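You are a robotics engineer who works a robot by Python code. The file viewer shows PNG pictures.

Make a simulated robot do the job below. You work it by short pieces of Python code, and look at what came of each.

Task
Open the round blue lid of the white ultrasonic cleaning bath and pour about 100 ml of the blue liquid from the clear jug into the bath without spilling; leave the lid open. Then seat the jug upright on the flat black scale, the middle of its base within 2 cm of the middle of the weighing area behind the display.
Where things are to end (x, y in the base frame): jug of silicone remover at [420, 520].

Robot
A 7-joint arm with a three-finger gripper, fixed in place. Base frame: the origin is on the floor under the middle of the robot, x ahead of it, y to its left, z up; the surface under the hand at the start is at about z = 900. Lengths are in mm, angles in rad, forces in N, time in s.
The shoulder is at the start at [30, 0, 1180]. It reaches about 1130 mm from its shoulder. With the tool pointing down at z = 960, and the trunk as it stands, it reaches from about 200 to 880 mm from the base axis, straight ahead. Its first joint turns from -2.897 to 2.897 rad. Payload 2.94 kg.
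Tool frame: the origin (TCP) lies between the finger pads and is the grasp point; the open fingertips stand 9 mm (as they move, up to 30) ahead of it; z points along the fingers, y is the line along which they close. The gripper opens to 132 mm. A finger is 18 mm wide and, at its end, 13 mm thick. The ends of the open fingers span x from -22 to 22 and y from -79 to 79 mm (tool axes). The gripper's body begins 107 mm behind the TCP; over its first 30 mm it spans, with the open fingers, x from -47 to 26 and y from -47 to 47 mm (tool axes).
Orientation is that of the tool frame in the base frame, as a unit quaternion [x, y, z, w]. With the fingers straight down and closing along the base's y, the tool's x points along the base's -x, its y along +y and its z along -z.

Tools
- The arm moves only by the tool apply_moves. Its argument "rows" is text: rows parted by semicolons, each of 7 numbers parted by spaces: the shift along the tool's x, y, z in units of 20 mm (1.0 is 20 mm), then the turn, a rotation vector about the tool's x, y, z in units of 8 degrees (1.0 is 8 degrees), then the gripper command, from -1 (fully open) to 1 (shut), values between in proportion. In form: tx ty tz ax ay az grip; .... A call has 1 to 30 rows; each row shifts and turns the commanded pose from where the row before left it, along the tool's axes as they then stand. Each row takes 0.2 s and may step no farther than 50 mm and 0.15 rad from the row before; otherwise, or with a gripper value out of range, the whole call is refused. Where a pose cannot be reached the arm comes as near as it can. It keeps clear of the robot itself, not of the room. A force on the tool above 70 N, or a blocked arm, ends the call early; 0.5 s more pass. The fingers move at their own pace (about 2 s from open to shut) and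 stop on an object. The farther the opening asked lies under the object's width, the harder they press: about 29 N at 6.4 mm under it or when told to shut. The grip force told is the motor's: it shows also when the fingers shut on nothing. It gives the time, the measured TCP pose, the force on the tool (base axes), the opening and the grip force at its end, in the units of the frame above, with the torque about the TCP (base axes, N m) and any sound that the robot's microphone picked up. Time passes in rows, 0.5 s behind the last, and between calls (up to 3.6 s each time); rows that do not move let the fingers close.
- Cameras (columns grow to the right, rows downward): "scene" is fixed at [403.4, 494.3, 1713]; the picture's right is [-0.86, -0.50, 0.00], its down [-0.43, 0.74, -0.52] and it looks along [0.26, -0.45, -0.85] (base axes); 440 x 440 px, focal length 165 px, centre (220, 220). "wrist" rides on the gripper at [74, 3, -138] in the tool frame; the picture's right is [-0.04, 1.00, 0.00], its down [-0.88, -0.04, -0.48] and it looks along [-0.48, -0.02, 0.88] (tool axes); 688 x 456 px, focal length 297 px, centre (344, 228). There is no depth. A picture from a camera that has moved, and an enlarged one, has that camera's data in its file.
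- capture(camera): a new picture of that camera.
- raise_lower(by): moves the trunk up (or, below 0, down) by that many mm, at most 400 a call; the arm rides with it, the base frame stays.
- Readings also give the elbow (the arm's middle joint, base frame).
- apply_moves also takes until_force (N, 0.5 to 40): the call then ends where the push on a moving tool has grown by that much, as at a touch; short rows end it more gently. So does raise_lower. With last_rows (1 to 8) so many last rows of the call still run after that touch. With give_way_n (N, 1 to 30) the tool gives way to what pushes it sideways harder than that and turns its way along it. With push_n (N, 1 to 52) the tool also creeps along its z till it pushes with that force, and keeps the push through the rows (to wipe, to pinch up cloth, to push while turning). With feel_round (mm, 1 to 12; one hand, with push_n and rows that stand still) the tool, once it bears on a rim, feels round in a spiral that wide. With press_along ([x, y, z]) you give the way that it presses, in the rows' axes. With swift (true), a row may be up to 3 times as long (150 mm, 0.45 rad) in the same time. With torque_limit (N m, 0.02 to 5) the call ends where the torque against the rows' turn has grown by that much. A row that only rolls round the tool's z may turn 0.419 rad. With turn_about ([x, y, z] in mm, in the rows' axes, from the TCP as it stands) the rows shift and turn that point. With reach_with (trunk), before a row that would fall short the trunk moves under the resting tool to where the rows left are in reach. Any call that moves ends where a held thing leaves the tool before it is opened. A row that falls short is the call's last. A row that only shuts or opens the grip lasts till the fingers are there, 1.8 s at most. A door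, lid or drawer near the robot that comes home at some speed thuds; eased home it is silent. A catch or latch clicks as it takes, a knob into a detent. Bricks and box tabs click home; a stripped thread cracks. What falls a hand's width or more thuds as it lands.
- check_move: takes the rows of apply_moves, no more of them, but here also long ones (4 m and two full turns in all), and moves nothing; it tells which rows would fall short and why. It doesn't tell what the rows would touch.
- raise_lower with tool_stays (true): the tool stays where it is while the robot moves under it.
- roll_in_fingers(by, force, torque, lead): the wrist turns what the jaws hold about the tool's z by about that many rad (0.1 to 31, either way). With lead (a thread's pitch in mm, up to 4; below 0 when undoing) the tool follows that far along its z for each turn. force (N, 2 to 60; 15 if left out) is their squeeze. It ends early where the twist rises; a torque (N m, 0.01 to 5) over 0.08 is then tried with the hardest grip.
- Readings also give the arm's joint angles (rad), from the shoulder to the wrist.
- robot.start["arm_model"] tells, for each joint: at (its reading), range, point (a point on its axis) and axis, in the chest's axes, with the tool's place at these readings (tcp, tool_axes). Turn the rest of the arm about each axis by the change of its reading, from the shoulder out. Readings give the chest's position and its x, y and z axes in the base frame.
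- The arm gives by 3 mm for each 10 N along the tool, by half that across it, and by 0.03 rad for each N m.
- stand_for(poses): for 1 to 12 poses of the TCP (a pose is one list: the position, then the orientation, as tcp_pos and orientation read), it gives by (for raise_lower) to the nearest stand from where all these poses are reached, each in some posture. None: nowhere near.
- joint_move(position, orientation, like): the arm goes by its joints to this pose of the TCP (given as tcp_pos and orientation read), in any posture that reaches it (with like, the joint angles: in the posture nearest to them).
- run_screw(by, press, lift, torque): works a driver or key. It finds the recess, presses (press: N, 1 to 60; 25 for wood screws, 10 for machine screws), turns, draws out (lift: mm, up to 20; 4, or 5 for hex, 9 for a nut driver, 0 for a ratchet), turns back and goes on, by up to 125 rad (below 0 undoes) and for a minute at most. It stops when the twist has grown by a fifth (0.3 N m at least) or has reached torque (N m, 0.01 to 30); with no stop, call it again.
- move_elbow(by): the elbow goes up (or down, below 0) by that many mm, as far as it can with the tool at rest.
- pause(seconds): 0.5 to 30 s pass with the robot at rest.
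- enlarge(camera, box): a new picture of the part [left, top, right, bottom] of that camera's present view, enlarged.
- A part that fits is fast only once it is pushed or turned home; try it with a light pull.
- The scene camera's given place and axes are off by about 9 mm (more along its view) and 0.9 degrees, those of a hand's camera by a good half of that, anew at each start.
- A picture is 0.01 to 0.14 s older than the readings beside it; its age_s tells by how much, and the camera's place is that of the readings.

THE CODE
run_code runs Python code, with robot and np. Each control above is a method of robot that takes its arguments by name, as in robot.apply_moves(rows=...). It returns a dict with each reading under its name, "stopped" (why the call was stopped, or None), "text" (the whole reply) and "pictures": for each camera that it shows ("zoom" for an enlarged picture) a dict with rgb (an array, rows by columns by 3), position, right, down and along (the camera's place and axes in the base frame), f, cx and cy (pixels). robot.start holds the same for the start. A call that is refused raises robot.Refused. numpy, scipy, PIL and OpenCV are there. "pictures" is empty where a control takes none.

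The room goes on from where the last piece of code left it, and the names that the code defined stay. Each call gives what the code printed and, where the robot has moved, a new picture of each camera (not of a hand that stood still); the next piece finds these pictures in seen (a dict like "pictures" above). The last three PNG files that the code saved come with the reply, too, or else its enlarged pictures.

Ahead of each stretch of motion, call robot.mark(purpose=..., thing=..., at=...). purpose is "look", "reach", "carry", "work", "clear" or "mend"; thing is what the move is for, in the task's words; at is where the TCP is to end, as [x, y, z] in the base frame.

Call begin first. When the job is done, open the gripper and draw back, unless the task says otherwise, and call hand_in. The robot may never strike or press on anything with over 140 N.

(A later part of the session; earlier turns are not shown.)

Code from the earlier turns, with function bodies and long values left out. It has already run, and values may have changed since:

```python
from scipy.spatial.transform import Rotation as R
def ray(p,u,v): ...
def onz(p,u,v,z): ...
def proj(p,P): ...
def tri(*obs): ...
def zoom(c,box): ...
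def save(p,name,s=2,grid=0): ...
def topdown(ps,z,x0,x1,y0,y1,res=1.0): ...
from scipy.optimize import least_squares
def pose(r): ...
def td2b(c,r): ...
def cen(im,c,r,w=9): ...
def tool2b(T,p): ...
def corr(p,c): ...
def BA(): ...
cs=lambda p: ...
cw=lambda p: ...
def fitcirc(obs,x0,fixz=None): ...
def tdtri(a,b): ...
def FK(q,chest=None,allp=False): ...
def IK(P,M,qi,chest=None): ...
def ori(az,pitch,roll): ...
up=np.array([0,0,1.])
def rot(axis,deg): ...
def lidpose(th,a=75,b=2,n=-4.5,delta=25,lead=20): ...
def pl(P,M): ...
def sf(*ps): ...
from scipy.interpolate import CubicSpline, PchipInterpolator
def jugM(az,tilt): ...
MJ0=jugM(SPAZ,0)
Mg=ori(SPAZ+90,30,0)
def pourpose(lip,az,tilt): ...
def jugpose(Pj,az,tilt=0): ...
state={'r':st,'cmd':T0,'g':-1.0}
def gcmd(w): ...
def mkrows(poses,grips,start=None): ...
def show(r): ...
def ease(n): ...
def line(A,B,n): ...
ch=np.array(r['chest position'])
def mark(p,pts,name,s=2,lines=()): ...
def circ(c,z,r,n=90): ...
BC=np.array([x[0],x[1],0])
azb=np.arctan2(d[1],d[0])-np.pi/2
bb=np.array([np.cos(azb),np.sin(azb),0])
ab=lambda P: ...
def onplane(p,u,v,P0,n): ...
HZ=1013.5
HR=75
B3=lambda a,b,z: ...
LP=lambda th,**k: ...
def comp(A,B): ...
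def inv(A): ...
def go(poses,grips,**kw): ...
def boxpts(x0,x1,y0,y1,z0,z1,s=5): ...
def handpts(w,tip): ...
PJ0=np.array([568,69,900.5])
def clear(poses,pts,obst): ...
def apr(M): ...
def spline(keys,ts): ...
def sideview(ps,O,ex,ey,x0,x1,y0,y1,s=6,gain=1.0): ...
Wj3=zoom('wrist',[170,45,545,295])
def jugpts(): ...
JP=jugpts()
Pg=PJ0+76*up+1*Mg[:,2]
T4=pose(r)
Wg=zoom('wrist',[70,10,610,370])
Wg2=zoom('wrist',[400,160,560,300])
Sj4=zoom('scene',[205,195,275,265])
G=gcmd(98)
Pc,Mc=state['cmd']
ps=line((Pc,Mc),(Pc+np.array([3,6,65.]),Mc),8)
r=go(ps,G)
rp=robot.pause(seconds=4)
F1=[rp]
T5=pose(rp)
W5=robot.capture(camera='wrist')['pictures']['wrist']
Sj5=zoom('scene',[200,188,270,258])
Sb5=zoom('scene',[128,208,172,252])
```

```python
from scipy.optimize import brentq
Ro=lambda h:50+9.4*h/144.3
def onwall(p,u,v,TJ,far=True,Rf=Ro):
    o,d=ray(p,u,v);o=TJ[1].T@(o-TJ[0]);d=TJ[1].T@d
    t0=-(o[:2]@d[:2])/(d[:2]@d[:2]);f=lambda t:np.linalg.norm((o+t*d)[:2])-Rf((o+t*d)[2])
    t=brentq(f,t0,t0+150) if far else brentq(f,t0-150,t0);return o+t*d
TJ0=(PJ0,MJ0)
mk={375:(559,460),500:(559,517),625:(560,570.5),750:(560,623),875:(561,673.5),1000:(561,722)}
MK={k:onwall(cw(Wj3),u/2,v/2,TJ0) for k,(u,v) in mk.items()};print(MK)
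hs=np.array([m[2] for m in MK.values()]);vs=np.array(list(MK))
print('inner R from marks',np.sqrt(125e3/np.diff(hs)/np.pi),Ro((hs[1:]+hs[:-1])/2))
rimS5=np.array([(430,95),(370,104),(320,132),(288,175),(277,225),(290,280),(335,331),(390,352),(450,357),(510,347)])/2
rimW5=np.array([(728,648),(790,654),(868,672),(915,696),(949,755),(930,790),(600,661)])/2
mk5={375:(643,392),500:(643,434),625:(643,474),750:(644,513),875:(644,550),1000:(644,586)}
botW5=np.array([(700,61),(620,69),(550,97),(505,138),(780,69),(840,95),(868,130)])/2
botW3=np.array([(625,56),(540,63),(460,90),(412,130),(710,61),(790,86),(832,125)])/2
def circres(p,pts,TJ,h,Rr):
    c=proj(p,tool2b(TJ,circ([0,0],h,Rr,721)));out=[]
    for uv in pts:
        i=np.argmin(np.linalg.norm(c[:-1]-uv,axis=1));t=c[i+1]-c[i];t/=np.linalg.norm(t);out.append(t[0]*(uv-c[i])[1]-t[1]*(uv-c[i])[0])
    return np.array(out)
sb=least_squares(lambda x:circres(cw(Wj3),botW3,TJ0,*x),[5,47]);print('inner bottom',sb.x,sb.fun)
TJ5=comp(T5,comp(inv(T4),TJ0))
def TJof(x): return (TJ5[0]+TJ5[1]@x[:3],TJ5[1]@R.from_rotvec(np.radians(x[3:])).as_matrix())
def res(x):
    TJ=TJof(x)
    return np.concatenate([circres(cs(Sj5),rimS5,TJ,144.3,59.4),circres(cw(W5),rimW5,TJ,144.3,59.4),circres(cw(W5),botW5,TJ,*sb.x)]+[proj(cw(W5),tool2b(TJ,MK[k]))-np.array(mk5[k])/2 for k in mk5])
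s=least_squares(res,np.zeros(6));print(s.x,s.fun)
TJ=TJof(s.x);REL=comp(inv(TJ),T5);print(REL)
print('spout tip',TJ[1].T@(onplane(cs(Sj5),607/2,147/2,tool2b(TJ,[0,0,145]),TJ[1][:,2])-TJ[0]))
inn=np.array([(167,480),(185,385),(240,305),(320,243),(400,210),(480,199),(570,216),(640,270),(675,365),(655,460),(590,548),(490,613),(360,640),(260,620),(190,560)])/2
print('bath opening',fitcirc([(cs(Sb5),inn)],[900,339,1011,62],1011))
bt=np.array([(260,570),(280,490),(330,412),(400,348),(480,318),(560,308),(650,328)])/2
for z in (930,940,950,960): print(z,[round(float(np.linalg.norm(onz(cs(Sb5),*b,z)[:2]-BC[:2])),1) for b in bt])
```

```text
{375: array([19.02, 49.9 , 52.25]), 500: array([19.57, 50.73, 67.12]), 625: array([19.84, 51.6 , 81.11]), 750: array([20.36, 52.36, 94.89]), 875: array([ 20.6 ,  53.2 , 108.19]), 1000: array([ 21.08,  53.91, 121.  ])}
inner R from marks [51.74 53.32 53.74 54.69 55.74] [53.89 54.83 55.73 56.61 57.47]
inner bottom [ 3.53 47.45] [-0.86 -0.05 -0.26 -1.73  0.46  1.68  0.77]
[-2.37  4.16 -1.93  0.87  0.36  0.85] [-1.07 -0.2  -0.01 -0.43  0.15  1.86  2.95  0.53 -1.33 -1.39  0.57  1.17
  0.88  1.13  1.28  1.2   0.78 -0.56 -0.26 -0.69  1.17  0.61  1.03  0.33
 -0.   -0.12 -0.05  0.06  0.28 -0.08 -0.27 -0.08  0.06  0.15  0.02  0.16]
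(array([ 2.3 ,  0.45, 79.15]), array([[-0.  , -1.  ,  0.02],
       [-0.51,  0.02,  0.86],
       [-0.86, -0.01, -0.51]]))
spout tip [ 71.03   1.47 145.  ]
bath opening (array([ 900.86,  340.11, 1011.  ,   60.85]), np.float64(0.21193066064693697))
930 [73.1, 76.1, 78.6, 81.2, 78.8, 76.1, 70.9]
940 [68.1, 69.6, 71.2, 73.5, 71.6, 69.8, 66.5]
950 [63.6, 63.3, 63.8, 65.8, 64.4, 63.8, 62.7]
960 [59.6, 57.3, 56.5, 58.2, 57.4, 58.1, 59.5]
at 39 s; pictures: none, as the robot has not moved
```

```python
Ri=lambda h:Ro(h)-1.9
def Vup(h,hb): z=np.linspace(hb,h,200);return np.trapezoid(np.pi*Ri(z)**2,z)/1e3 if hasattr(np,'trapezoid') else np.trapz(np.pi*Ri(z)**2,z)/1e3
HB=brentq(lambda hb:np.mean([Vup(h,hb)-v for h,v in zip(hs,vs)]),0,15);print('hb',HB,[round(Vup(h,HB)) for h in hs],'V0',Vup(37.8,HB),Vup(36.8,HB))
g=boxpts(-60,60,-60,60,HB+.5,144,1.0);dv=1*1*(144-HB-.5)/(np.ceil(144-HB-.5))/1e3
g=g[np.hypot(g[:,0],g[:,1])<Ri(g[:,2])]
def Vt(th,pt):
    n=np.array([-np.sin(np.radians(th)),0,np.cos(np.radians(th))]);return ((g@n)<np.array([pt[0],0,pt[1]])@n).sum()*dv
for th in range(52,78,2): print(th,[round(Vt(th,p)) for p in ((69.3,144.3),(57.5,144.3),(56.5,118))])
LIP=np.array([70.5,0,144.3])
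JP2=np.vstack([JP,np.array([[50+21*t,y,144.3*t] for t in np.linspace(0,1,40) for y in(-8,0,8)])])
Hh=B3(-HR,0,HZ)
lidp=np.vstack([circ(BC,z,rr) for rr in range(5,74,6) for z in (1013,1018)]+[[B3(a,b,1013) for a in (75,82,89) for b in(-16,0,16)]])
obst2={'bath':np.vstack([circ(BC,z,72.5,150) for z in np.linspace(900,1012,30)]+[circ(BC,1012,rr,150) for rr in(61,65,69)]+[[B3(*p) for p in boxpts(70,110,-48,48,900,956)]]),'lid':Hh+(lidp-Hh)@rot(bb,100).T,
 'cart':np.vstack([circ(c_,z,26,20) for c_ in((808,584),(762,622),(722,664),(678,706)) for z in np.linspace(900,1130,20)])}
HP=handpts(119,15)
held=np.vstack([HP,tool2b(inv(REL),JP2)])
PAZ=np.degrees(azb)-90
for a_ in (25,32,38):
  for z_ in (1045,1055,1065,1075):
    print(a_,z_,clear([pourpose(B3(a_,0,z_),PAZ,t) for t in (50,56,60,65,70)],held,{'bath':obst2['bath']}))
```

```text
hb 4.407933876912581 [375, 501, 624, 750, 875, 999] V0 256.82094723586107 248.79964123058167
52 [428, 557, 350]
54 [380, 513, 317]
56 [334, 467, 285]
58 [291, 422, 255]
60 [249, 378, 227]
62 [210, 336, 199]
64 [174, 295, 174]
66 [140, 256, 150]
68 [110, 219, 127]
70 [82, 184, 106]
72 [58, 152, 86]
74 [37, 121, 67]
76 [20, 93, 51]
25 1045 {'bath': [1, 0, 1, 1, 4]}
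25 1055 {'bath': [1, 1, 3, 8, 13]}
25 1065 {'bath': [1, 7, 11, 17, 23]}
25 1075 {'bath': [9, 15, 20, 26, 32]}
32 1045 {'bath': [1, 0, 0, 2, 6]}
32 1055 {'bath': [1, 2, 6, 11, 15]}
32 1065 {'bath': [4, 10, 15, 20, 25]}
32 1075 {'bath': [12, 19, 23, 29, 34]}
38 1045 {'bath': [1, 0, 2, 5, 9]}
38 1055 {'bath': [1, 5, 9, 13, 18]}
38 1065 {'bath': [7, 14, 17, 22, 27]}
38 1075 {'bath': [15, 22, 26, 31, 36]}
at 39 s; pictures: none, as the robot has not moved
```

```python
def tcppose(P,az,tilt): return np.asarray(P,float),jugM(az,tilt)@REL[1]
lipz=PchipInterpolator([30,45,52,56,60,65,70,75],[1112,1086,1074,1068,1063,1057,1052,1047]);lipa=PchipInterpolator([30,45,52,56,75],[62,36,29,28,28])
PP=lambda t:pourpose(B3(float(lipa(t)),0,float(lipz(t))),PAZ,t)
Pc,Mc=state['cmd'];TJc=comp((Pc,Mc),inv(REL));azc=np.degrees(np.arctan2(TJc[1][1,0],TJc[1][0,0]))
keys=[[*Pc,azc,0],[582,95,1049,azc+4,0],[670,290,1064,-80,3],[*PP(30)[0],PAZ-1,30],[*PP(45)[0],PAZ,45],[*PP(53)[0],PAZ,53]];ts=[0,2,10,19,24,30]
f=PchipInterpolator(ts,np.array(keys));dR=R.from_matrix(Mc@tcppose(Pc,azc,0)[1].T).as_rotvec()
ps=[]
for i in range(1,31):
    v=f(i);P,M=tcppose(v[:3],v[3],v[4]);ps.append((P,R.from_rotvec(dR*max(0,1-i/6)).as_matrix()@M))
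print(np.array([f(i) for i in range(1,31,2)]))
print(clear(ps,held,obst2))
print(robot.check_move(rows=mkrows(ps,G))['text'],robot.check_move(rows=mkrows(ps[1::2]+[PP(t) for t in (56,60,65,70,75)],G))['text'])
q=np.array(rp['joint angles'])
for p in ps[2::3]+[PP(60),PP(66),PP(72)]:
    q,e=IK(*p,q,ch);print(q,FK(q,ch,True)[5])
```

```text
[[ 576.69   83.27 1045.81 -121.72    0.  ]
 [ 589.04  111.29 1051.39 -116.15    0.06]
 [ 608.13  157.53 1055.21 -106.67    0.49]
 [ 631.74  213.01 1058.44  -95.29    1.28]
 [ 657.3   266.96 1061.91  -84.46    2.37]
 [ 683.92  312.32 1066.66  -75.86    4.15]
 [ 717.56  361.08 1073.66  -67.17    8.88]
 [ 753.05  407.51 1081.19  -59.07   15.69]
 [ 783.33  442.24 1087.21  -52.93   23.19]
 [ 801.34  455.9  1089.68  -50.12   30.  ]
 [ 809.44  450.5  1089.2   -49.51   36.54]
 [ 814.86  441.16 1088.4   -49.17   42.72]
 [ 818.05  436.6  1088.03  -49.12   46.83]
 [ 820.52  433.74 1087.82  -49.12   50.08]
 [ 822.02  432.01 1087.7   -49.12   52.37]]
{'bath': [242, 233, 221, 208, 196, 185, 170, 150, 130, 111, 89, 67, 51, 42, 40, 43, 40, 40, 37, 32, 28, 23, 20, 17, 15, 14, 13, 12, 11, 11], 'lid': [273, 268, 263, 259, 247, 231, 217, 204, 194, 187, 180, 172, 161, 156, 154, 156, 157, 154, 150, 145, 138, 131, 125, 118, 114, 110, 107, 104, 102, 101], 'cart': [422, 410, 392, 369, 342, 313, 285, 259, 234, 213, 192, 168, 145, 123, 95, 70, 49, 35, 29, 28, 29, 31, 34, 36, 36, 37, 37, 38, 38, 38]}
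every row is in reach every row is in reach
[-0.55  0.43  0.48  2.04  1.14 -0.96 -0.2 ] [ 383.6   218.09 1186.18]
[-0.57  0.43  0.48  2.    0.9  -0.88 -0.2 ] [ 393.71  233.   1192.72]
[-0.55  0.46  0.47  1.91  0.58 -0.77 -0.15] [ 427.48  245.01 1197.85]
[-0.51  0.52  0.43  1.78  0.22 -0.64  0.01] [ 483.83  255.07 1205.63]
[-0.45  0.68  0.29  1.62 -0.39 -0.53  0.54] [ 570.89  262.33 1213.56]
[-0.4   0.87  0.14  1.46 -0.95 -0.56  1.14] [ 649.91  263.7  1212.96]
[-0.36  0.94  0.09  1.39 -1.13 -0.67  1.42] [ 683.22  242.78 1201.89]
[-0.31  0.99  0.07  1.36 -1.2  -0.77  1.58] [ 702.15  217.76 1188.45]
[-0.3   1.02  0.07  1.33 -1.22 -0.83  1.67] [ 711.64  206.81 1179.59]
[-0.29  1.04  0.06  1.32 -1.23 -0.86  1.71] [ 716.33  201.39 1174.23]
[-0.27  1.07  0.05  1.29 -1.23 -0.93  1.82] [ 724.8   191.6  1162.61]
[-0.26  1.1   0.05  1.27 -1.23 -0.99  1.9 ] [ 731.52  183.83 1152.49]
[-0.24  1.13  0.04  1.25 -1.22 -1.05  1.99] [ 738.    176.35 1142.43]
at 39 s; pictures: scene, wrist
```

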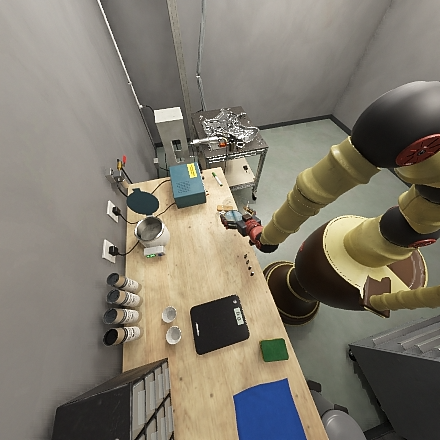

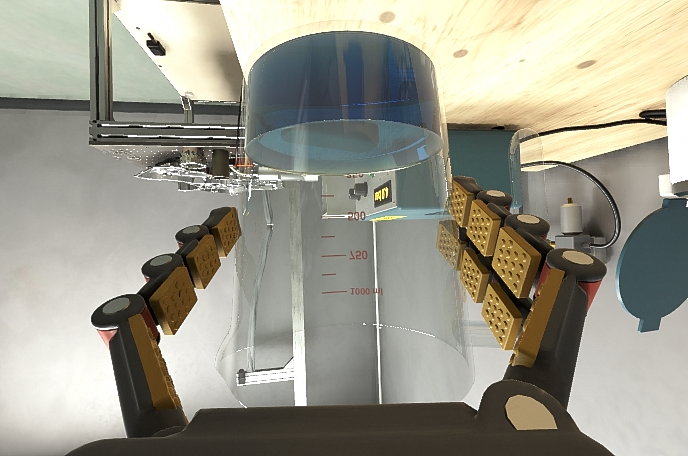

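```python
PAZ=-41.;sd=rot(up,PAZ)[:,0]
PP=lambda t:pourpose(BC-float(lipa(t))*sd+float(lipz(t))*up,PAZ,t)
keys=[[*Pc,azc,0],[582,95,1049,azc+4,0],[668,280,1064,-76,3],[*PP(30)[0],PAZ-1,30],[*PP(45)[0],PAZ,45],[*PP(52)[0],PAZ,52]];ts=[0,2,10,19,25,30]
f=PchipInterpolator(ts,np.array(keys))
ps=[]
for i in range(1,31):
    v=f(i);P,M=tcppose(v[:3],v[3],v[4]);ps.append((P,R.from_rotvec(dR*max(0,1-i/6)).as_matrix()@M))
cl=clear(ps+[PP(t) for t in (56,60,65,70,75)],held,obst2);print(cl)
c1=robot.check_move(rows=mkrows(ps[1::2]+[PP(t) for t in (56,60,65,70,75)],G))['text'];print(c1)
if 'every row' in c1 and min(cl['cart'])>35 and min(cl['bath'])>=8:
    robot.mark(purpose='carry',thing='clear jug',at=[float(v) for v in ps[-1][0]])
    r=go(ps,G)
    rp=robot.pause(seconds=5);show(rp);F1.append(rp);T6=pose(rp)
    W6=robot.capture(camera='wrist')['pictures']['wrist']
    Sp=zoom('scene',[120,205,200,285])
    TJ6=comp(T6,inv(REL))
    mark(cs(Sp),[tool2b(TJ6,LIP)],'b.png',lines=[tool2b(TJ6,circ([0,0],144.3,59.4)),circ(BC,1011,61)])
    save(W6,'a.png',2,50)
```

```text
{'bath': [242, 233, 222, 209, 198, 189, 175, 154, 134, 117, 97, 76, 59, 48, 43, 44, 41, 40, 37, 33, 29, 25, 22, 19, 17, 15, 14, 13, 12, 11, 11, 11, 11, 11, 11], 'lid': [273, 268, 263, 260, 248, 232, 217, 205, 194, 186, 179, 169, 158, 153, 150, 152, 148, 145, 141, 137, 132, 126, 118, 111, 106, 101, 97, 94, 91, 89, 82, 77, 72, 67, 64], 'cart': [422, 410, 393, 370, 344, 318, 292, 268, 246, 227, 208, 188, 168, 141, 114, 91, 72, 59, 52, 51, 51, 52, 54, 56, 56, 57, 57, 58, 58, 58, 58, 58, 58, 59, 60]}
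every row is in reach
t 45.2 stopped None tcp [812.6, 419.3, 1087.4] F [0.1, -0.7, -4.2] T [-0.05, -0.07, -0.02] w 119.1 ff 27.1 q [-0.243, 1.016, 0.106, 1.274, -1.403, -0.962, 1.754] chest [8.6, 4.5, 1279.7]
  > joints allow a turn about the tool's z of: [1.222, -4.887]
  err [ 3.07 -0.74 -0.23] [-0.23 -0.04 -0.02]
t 50.5 stopped None tcp [812.3, 419.6, 1087.4] F [-0.1, 1.1, -4.3] T [-0.06, -0.07, 0.01] w 119.1 ff 27.6 q [-0.244, 1.014, 0.106, 1.274, -1.403, -0.962, 1.752] chest [8.5, 4.6, 1279.7]
  > mean force: [0.02, 0.17, -4.27]
at 51 s; pictures: scene, wrist, b.png, a.png
```

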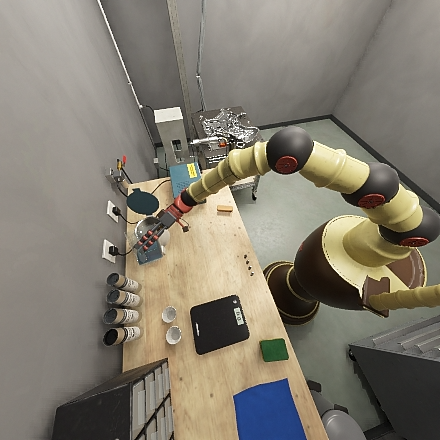

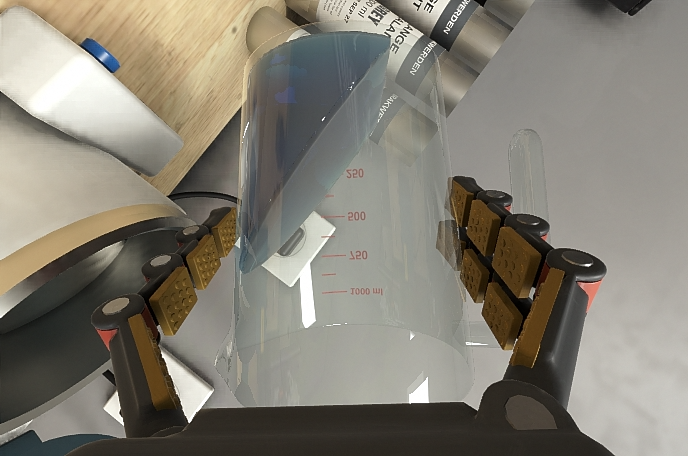

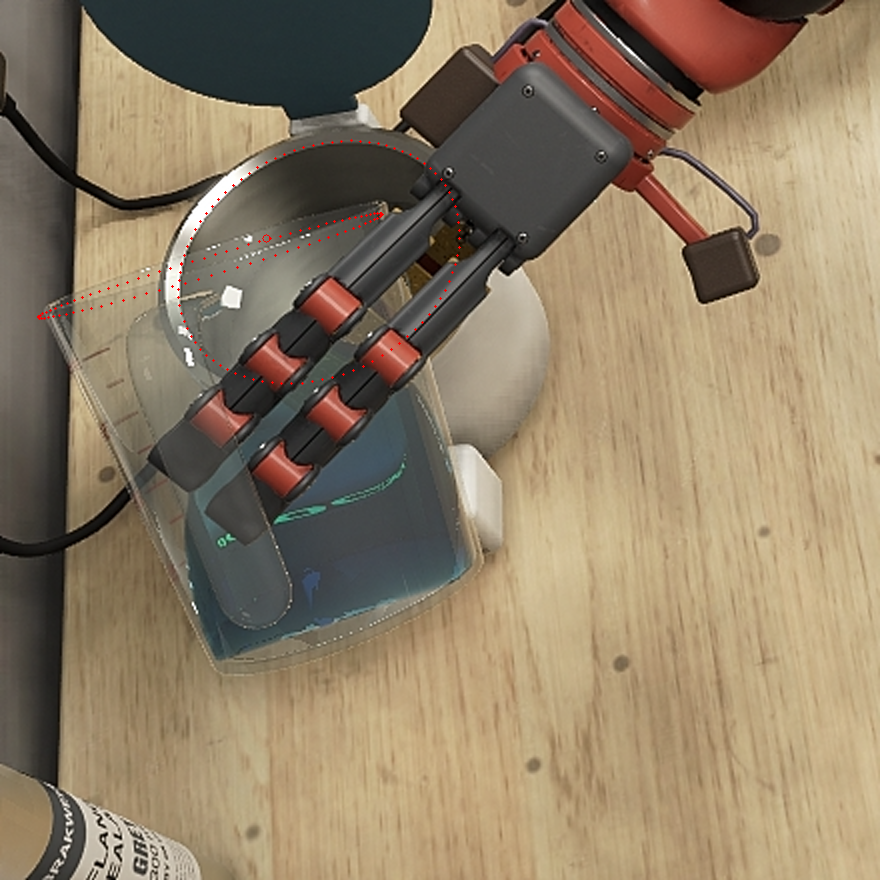

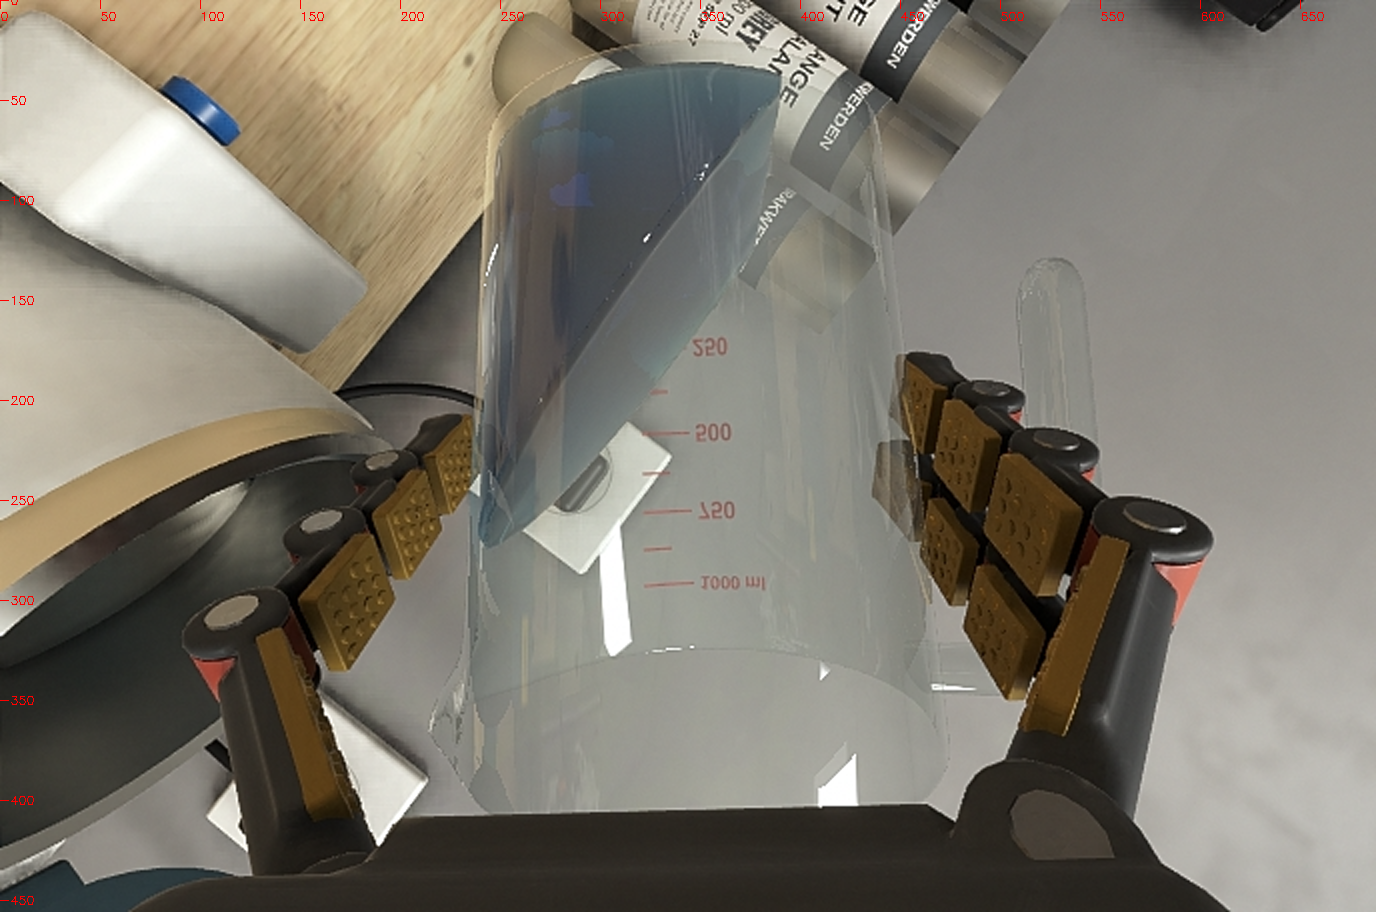

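```python
def surf(TJ,V,n_=120):
    n=TJ[1][2];d=np.sort(g@n)[int(V/dv)]
    out=[]
    for t in np.linspace(-np.pi,np.pi,n_):
        u=np.array([np.cos(t),np.sin(t)]);k=u@n[:2]
        h=(d-k*Ri(0))/(n[2]+k*9.4/144.3)
        if HB<=h<=144.3: out.append([*(u*Ri(h)),h])
    return tool2b(TJ,out)
def volat(p,TJ,pts,far):
    n=TJ[1][2];return [round(float(((g@n)<onwall(p,u/2,v/2,TJ,far,Ri)@n).sum()*dv)) for u,v in pts]
def tilt(T): TJ=comp(T,inv(REL));return np.degrees(np.arccos(TJ[1][2,2]))
Wl6=zoom('wrist',[60,15,620,400])
print(tilt(T6),ab(tool2b(TJ6,LIP)))
mark(cw(Wl6),[tool2b(TJ6,LIP)],'a.png',lines=[surf(TJ6,250)])
print(volat(cw(W6),TJ6,[(705,170),(646,238),(560,385)],False),volat(cw(W6),TJ6,[(740,272),(628,422),(565,482)],True))
```

```text
51.749829313596834 [  26.42   -2.87 1074.18]
[279, 269, 299] [287, 281, 252]
at 51 s; pictures: a.png
```

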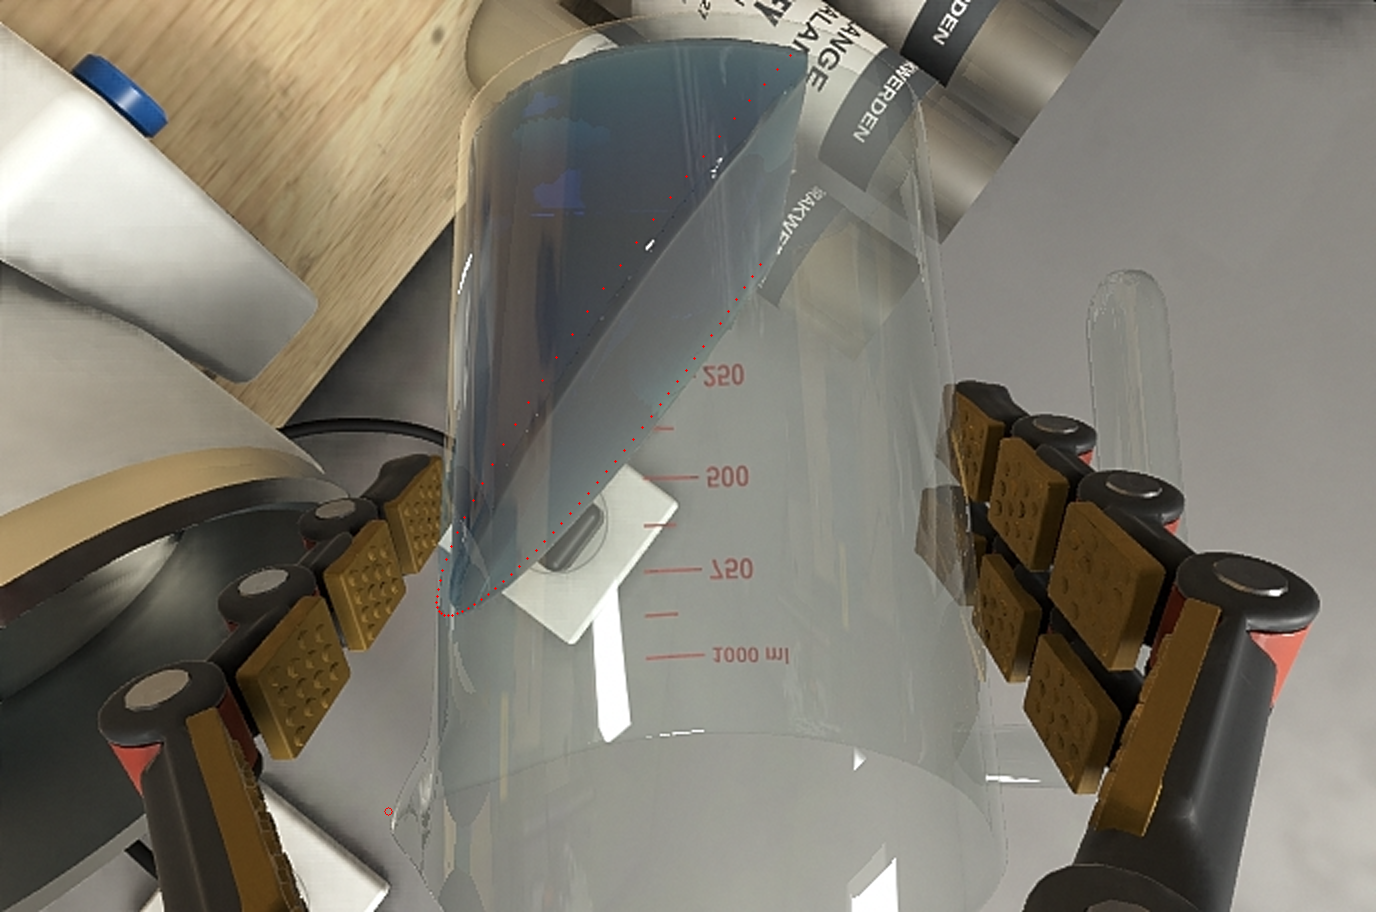

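```python
def silres(p,pts,TJ):
    out=[]
    for u,v in pts:
        o,d=ray(p,u,v);o=TJ[1].T@(o-TJ[0]);d=TJ[1].T@d
        t=np.linspace(60,260,801);X=o+t[:,None]*d;out.append((np.hypot(X[:,0],X[:,1])-Ro(X[:,2])).min())
    return np.array(out)
silW4=np.array([(443,215),(437,300),(425,500),(415,700),(958,260),(975,400),(1012,720),(1026,860)])/2
print('sil check at pregrasp',silres(cw(Wj3),np.array([(866,240),(886,420),(918,740),(384,260),(377,400)])/2,TJ0))
def res(x):
    TJ=TJof(x);TJ4=comp(T4,comp(inv(T5),TJ))
    return np.concatenate([circres(cw(W5),rimW5,TJ,144.3,59.4),circres(cw(W5),botW5,TJ,*sb.x),2*silres(cw(Wg),silW4,TJ4)]+[proj(cw(W5),tool2b(TJ,MK[k]))-np.array(mk5[k])/2 for k in mk5])
s2=least_squares(res,np.zeros(6));print(s2.x,s2.fun)
RELw=comp(inv(TJof(s2.x)),T5);TJw=comp(T6,inv(RELw));print(np.degrees(np.arccos(TJw[1][2,2])),ab(tool2b(TJw,LIP)))
mark(cw(Wl6),[tool2b(TJw,LIP)],'a.png',lines=[surf(TJw,250)])
print(volat(cw(Wl6),TJw,[(765,110),(717,166),(650,244),(590,330),(535,415)],False),volat(cw(Wl6),TJw,[(758,285),(695,375),(625,464),(560,535),(503,591)],True))
```

```text
sil check at pregrasp [ 0.52  0.63  0.13 -1.53 -1.22]
[-3.38  4.33 -1.99  1.05  0.57  0.15] [ 0.29  0.89  0.74  1.31  2.68  2.46  0.63 -0.93 -0.14  0.14  3.01 -0.19
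 -0.28 -1.51 -0.41 -0.04  0.07 -0.5   2.3   2.79  3.22  2.69  0.24 -0.16
  0.09  0.04  0.32 -0.06 -0.32 -0.03 -0.08  0.25 -0.21  0.31]
51.960864256113695 [  26.82   -4.08 1074.35]
[273, 272, 263, 265, 267] [274, 275, 271, 262, 260]
at 51 s; pictures: a.png
```

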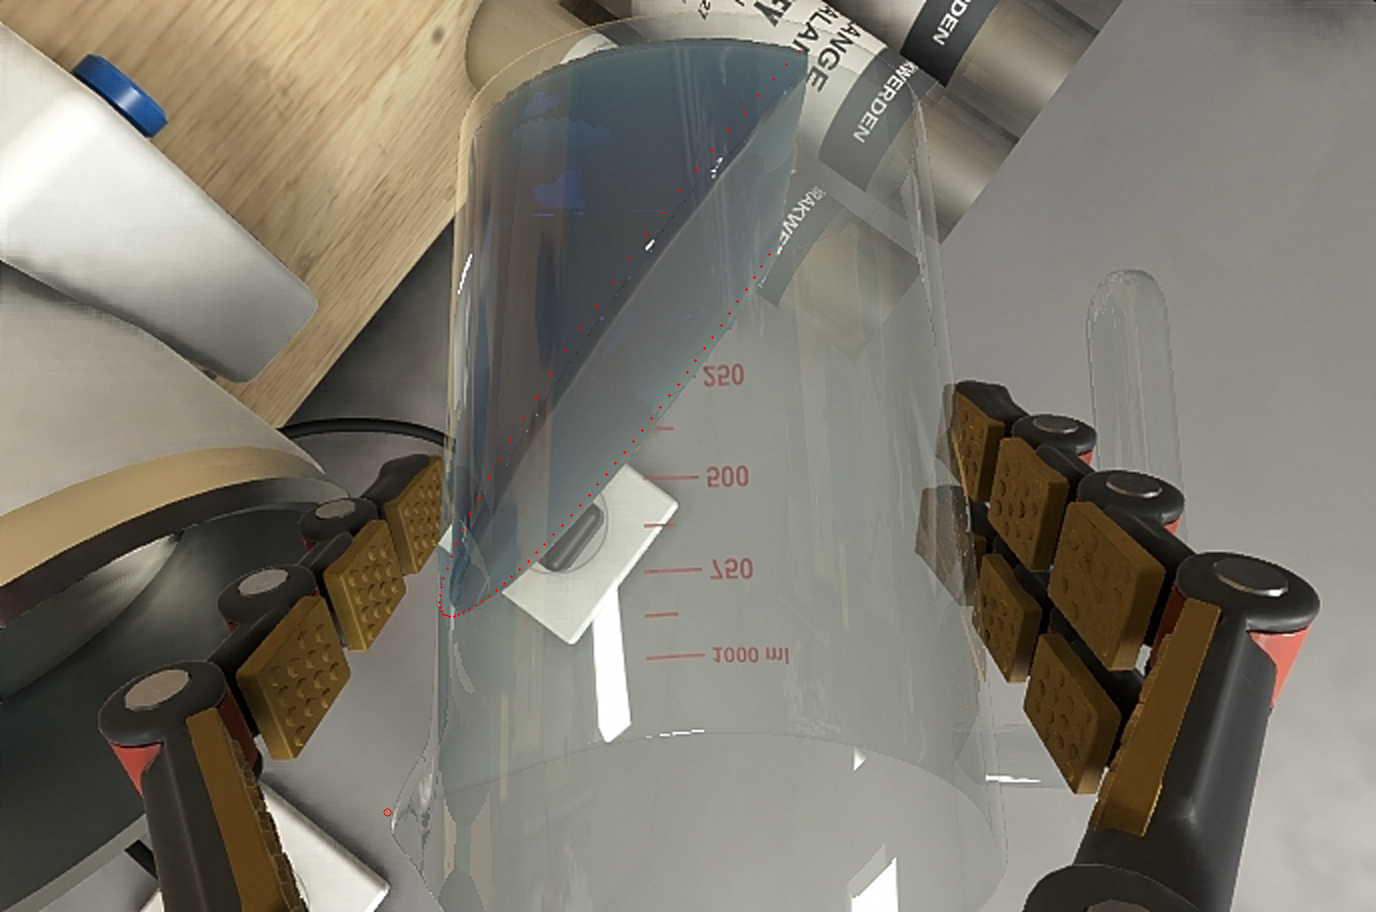

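```python
robot.mark(purpose='work',thing='blue liquid from the clear jug into the bath',at=[float(v) for v in PP(66)[0]])
tl=[54,56,57.5,58.8,59.8,60.6,61.3,62,62.6,63.2,63.8,64.3,64.7,65]
r=go([PP(t) for t in tl],G);print(tilt(pose(r)))
save(r['pictures']['wrist'],'a.png',2)
rp=robot.pause(seconds=2);show(rp);T7=pose(rp)
Wl7=zoom('wrist',[60,15,620,400]);TJw=comp(T7,inv(RELw))
mark(cw(Wl7),[tool2b(TJw,LIP)],'b.png',lines=[surf(TJw,268),surf(TJw,168)])
save(zoom('scene',[120,205,200,285]),'c.png')
```

```text
t 53.6 stopped None tcp [815.5, 415.3, 1089.7] F [0.6, -0.4, -4.7] T [0.01, -0.04, -0.02] w 119.1 ff 27.0 q [-0.218, 1.082, 0.089, 1.215, -1.398, -1.089, 1.944] chest [8.6, 4.5, 1279.7]
  > joints allow a turn about the tool's z of: [1.047, -5.061]
  err [ 1.1  -0.51 -1.58] [-0.29 -0.42 -0.17]
64.48865270011913
Traceback (most recent call last):
  File "code33", line 5, in <module>
    save(r['pictures']['wrist'],'a.png',2)
         ~~~~~~~~~~~~~^^^^^^^^^
KeyError: 'wrist'
at 54 s; pictures: scene, wrist
```

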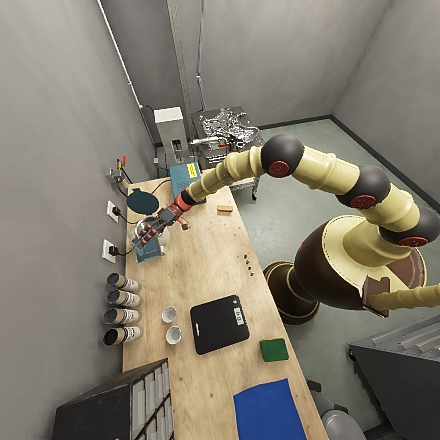

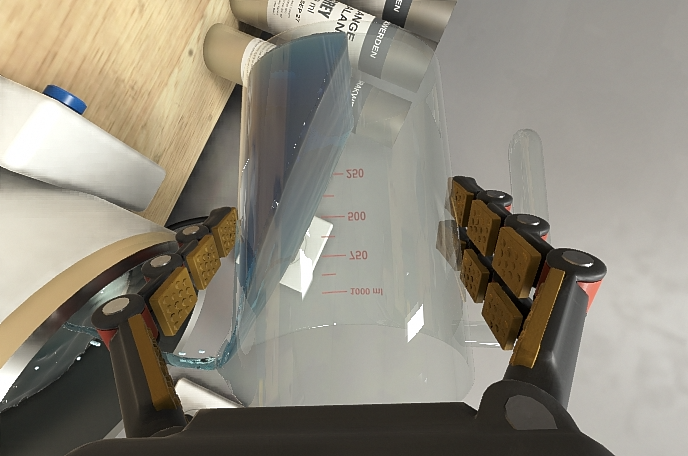

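```python
rp=robot.pause(seconds=2);show(rp);T7=pose(rp);print(tilt(T7))
Wl7=zoom('wrist',[60,15,620,400]);TJw=comp(T7,inv(RELw))
mark(cw(Wl7),[tool2b(TJw,LIP)],'b.png',lines=[surf(TJw,268),surf(TJw,168)])
save(zoom('scene',[120,205,200,285]),'c.png')
```

```text
t 60.1 stopped None tcp [815.5, 415.3, 1089.7] F [-0.2, -0.3, -4.0] T [-0.04, -0.07, -0.01] w 119.1 ff 26.6 q [-0.218, 1.084, 0.087, 1.213, -1.398, -1.089, 1.944] chest [8.6, 4.4, 1279.7]
  > mean force: [-0.04, 0.13, -3.71]
64.48865270011913
at 62 s; pictures: scene, wrist, b.png, c.png
```

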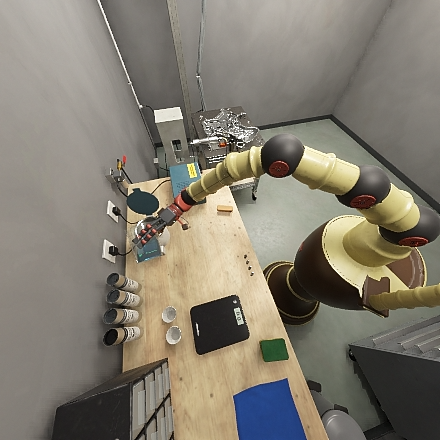

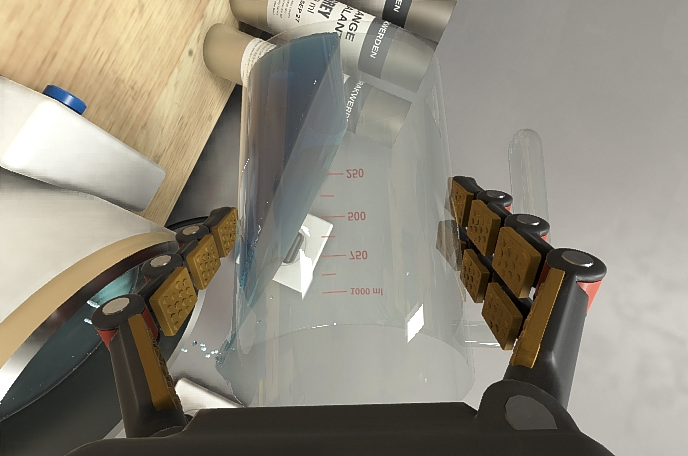

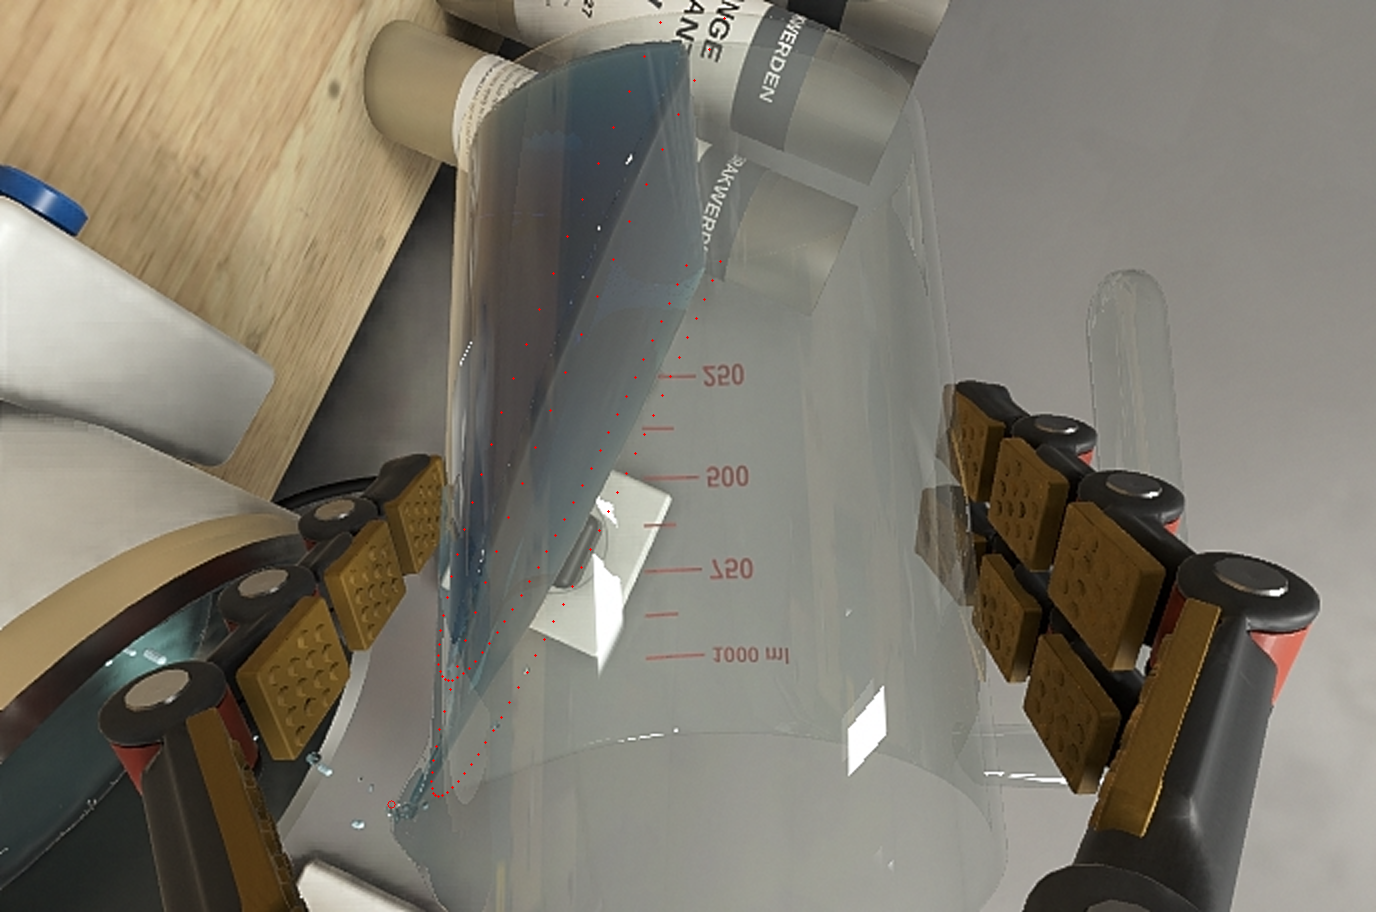

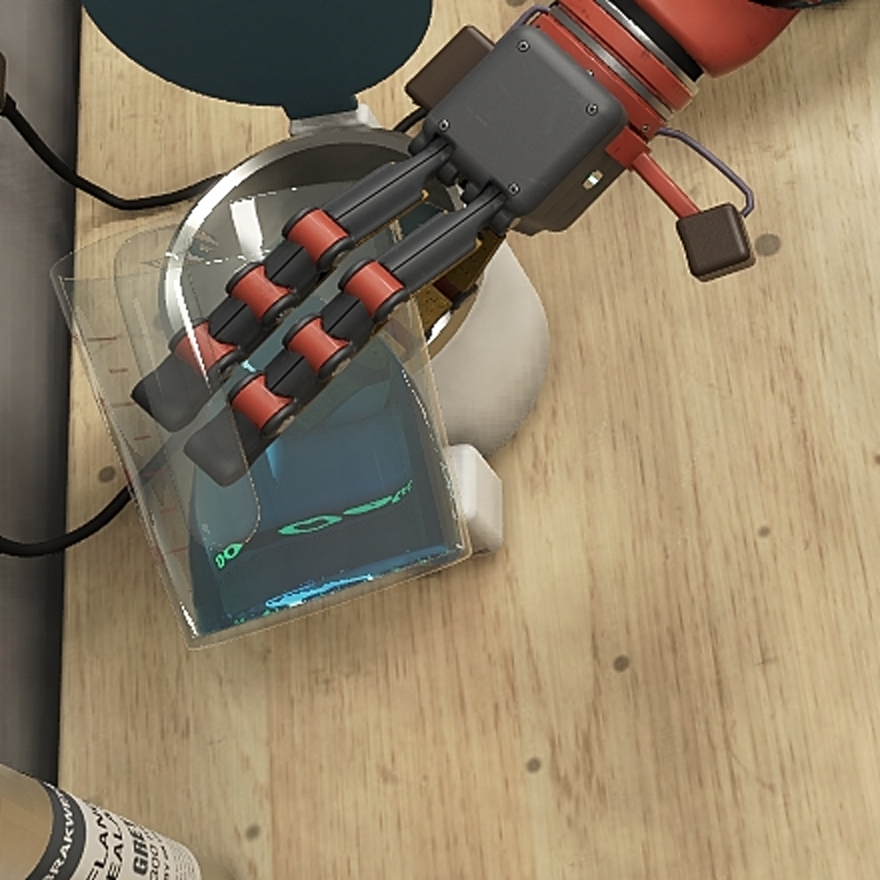

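```python
print(volat(cw(Wl7),TJw,[(662,95),(629,159),(599,228),(582,277),(535,368)],False),volat(cw(Wl7),TJw,[(704,272),(658,375),(611,470),(572,548),(530,625)],True))
rp=robot.pause(seconds=4);show(rp);T7=pose(rp)
Wl7b=zoom('wrist',[200,150,400,330]);TJw=comp(T7,inv(RELw))
mark(cw(Wl7b),[],'a.png',lines=[surf(TJw,v,300) for v in (168,218,268)])
```

```text
[223, 216, 216, 222, 202] [227, 225, 218, 217, 216]
t 70.2 stopped None tcp [815.5, 415.3, 1089.7] F [-0.3, 0.5, -3.3] T [0.0, -0.09, -0.01] w 119.1 ff 26.8 q [-0.218, 1.084, 0.087, 1.213, -1.398, -1.089, 1.944] chest [8.6, 4.4, 1279.7]
  > mean force: [-0.03, 0.03, -3.67]
at 71 s; pictures: scene, wrist, a.png
```

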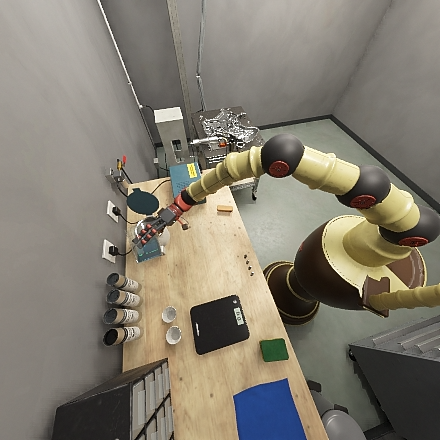

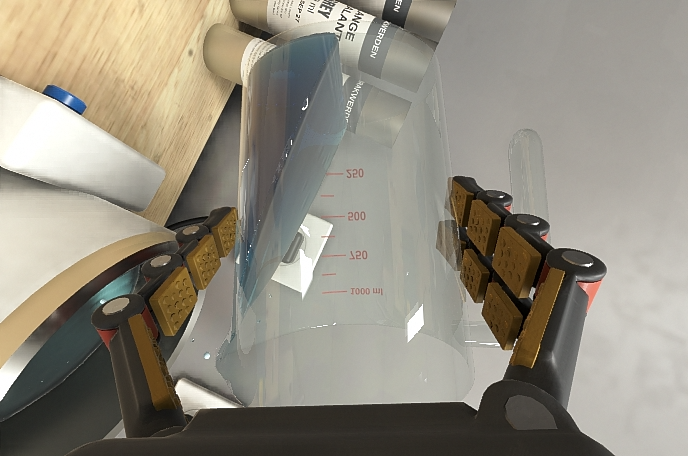

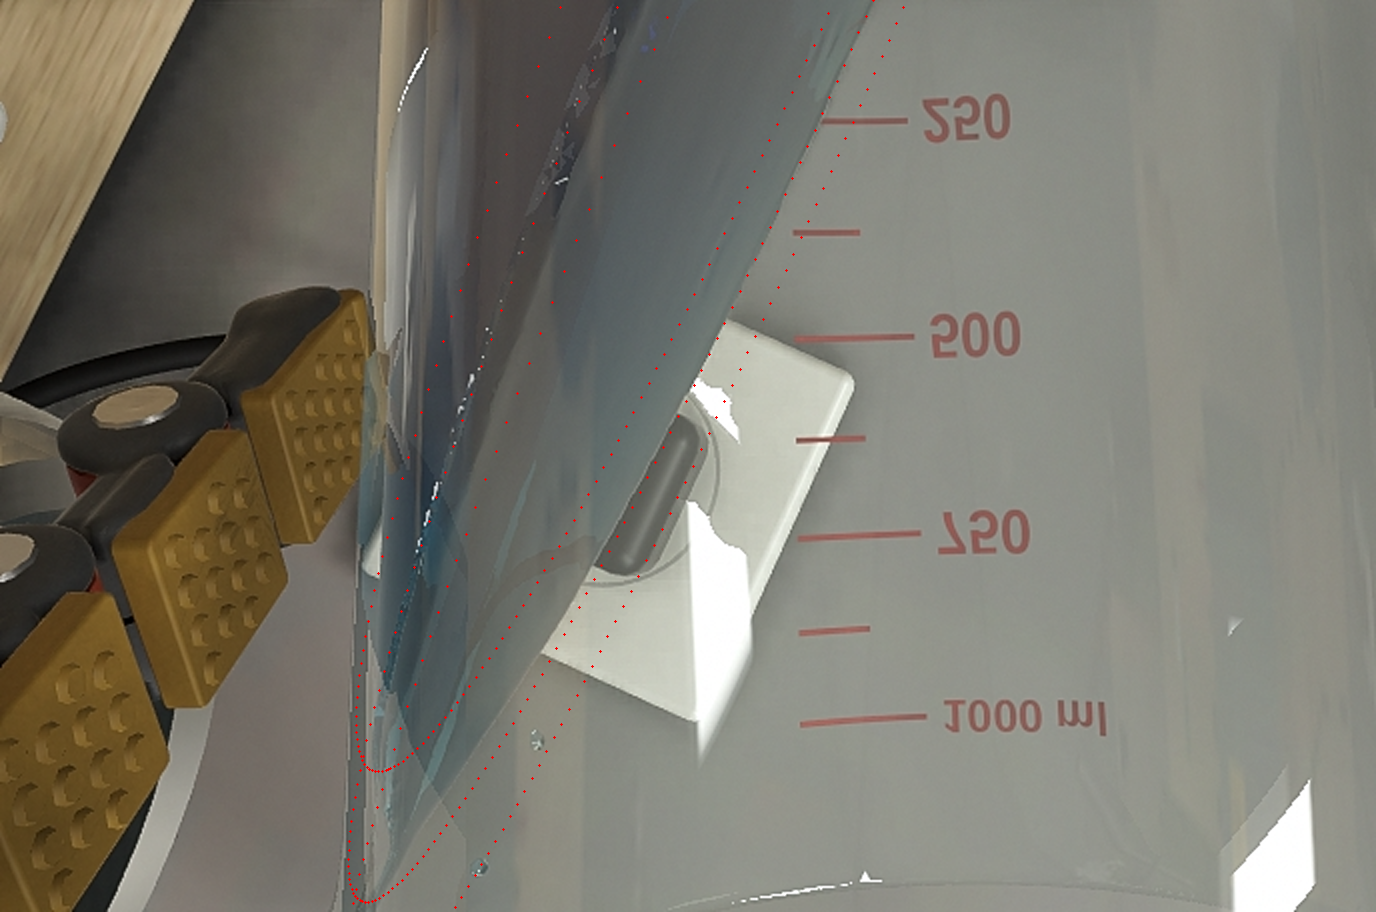

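```python
r=go([PP(t) for t in (65.5,66.1,66.7,67.2,67.6,67.9)],G)
rp=robot.pause(seconds=3);show(rp);T8=pose(rp);print(tilt(T8))
Wl8=zoom('wrist',[200,150,400,330]);TJw=comp(T8,inv(RELw))
mark(cw(Wl8),[],'a.png',lines=[surf(TJw,v,300) for v in (168,218)])
```

```text
t 76.0 stopped None tcp [817.5, 413.7, 1093.2] F [0.3, 0.2, -4.4] T [-0.03, -0.09, 0.02] w 119.1 ff 26.9 q [-0.213, 1.103, 0.084, 1.196, -1.393, -1.119, 1.986] chest [8.7, 4.3, 1279.7]
  > joints allow a turn about the tool's z of: [0.873, -5.061]
  err [ 1.7  -0.89  0.47] [-0.08 -0.45 -0.1 ]
t 79.3 stopped None tcp [817.3, 413.7, 1093.4] F [-0.4, -0.5, -3.7] T [-0.06, -0.07, 0.02] w 119.1 ff 27.1 q [-0.213, 1.101, 0.084, 1.196, -1.391, -1.119, 1.984] chest [8.6, 4.4, 1279.7]
  > mean force: [0.0, 0.09, -3.32]
67.38057793981307
at 80 s; pictures: scene, wrist, a.png
```

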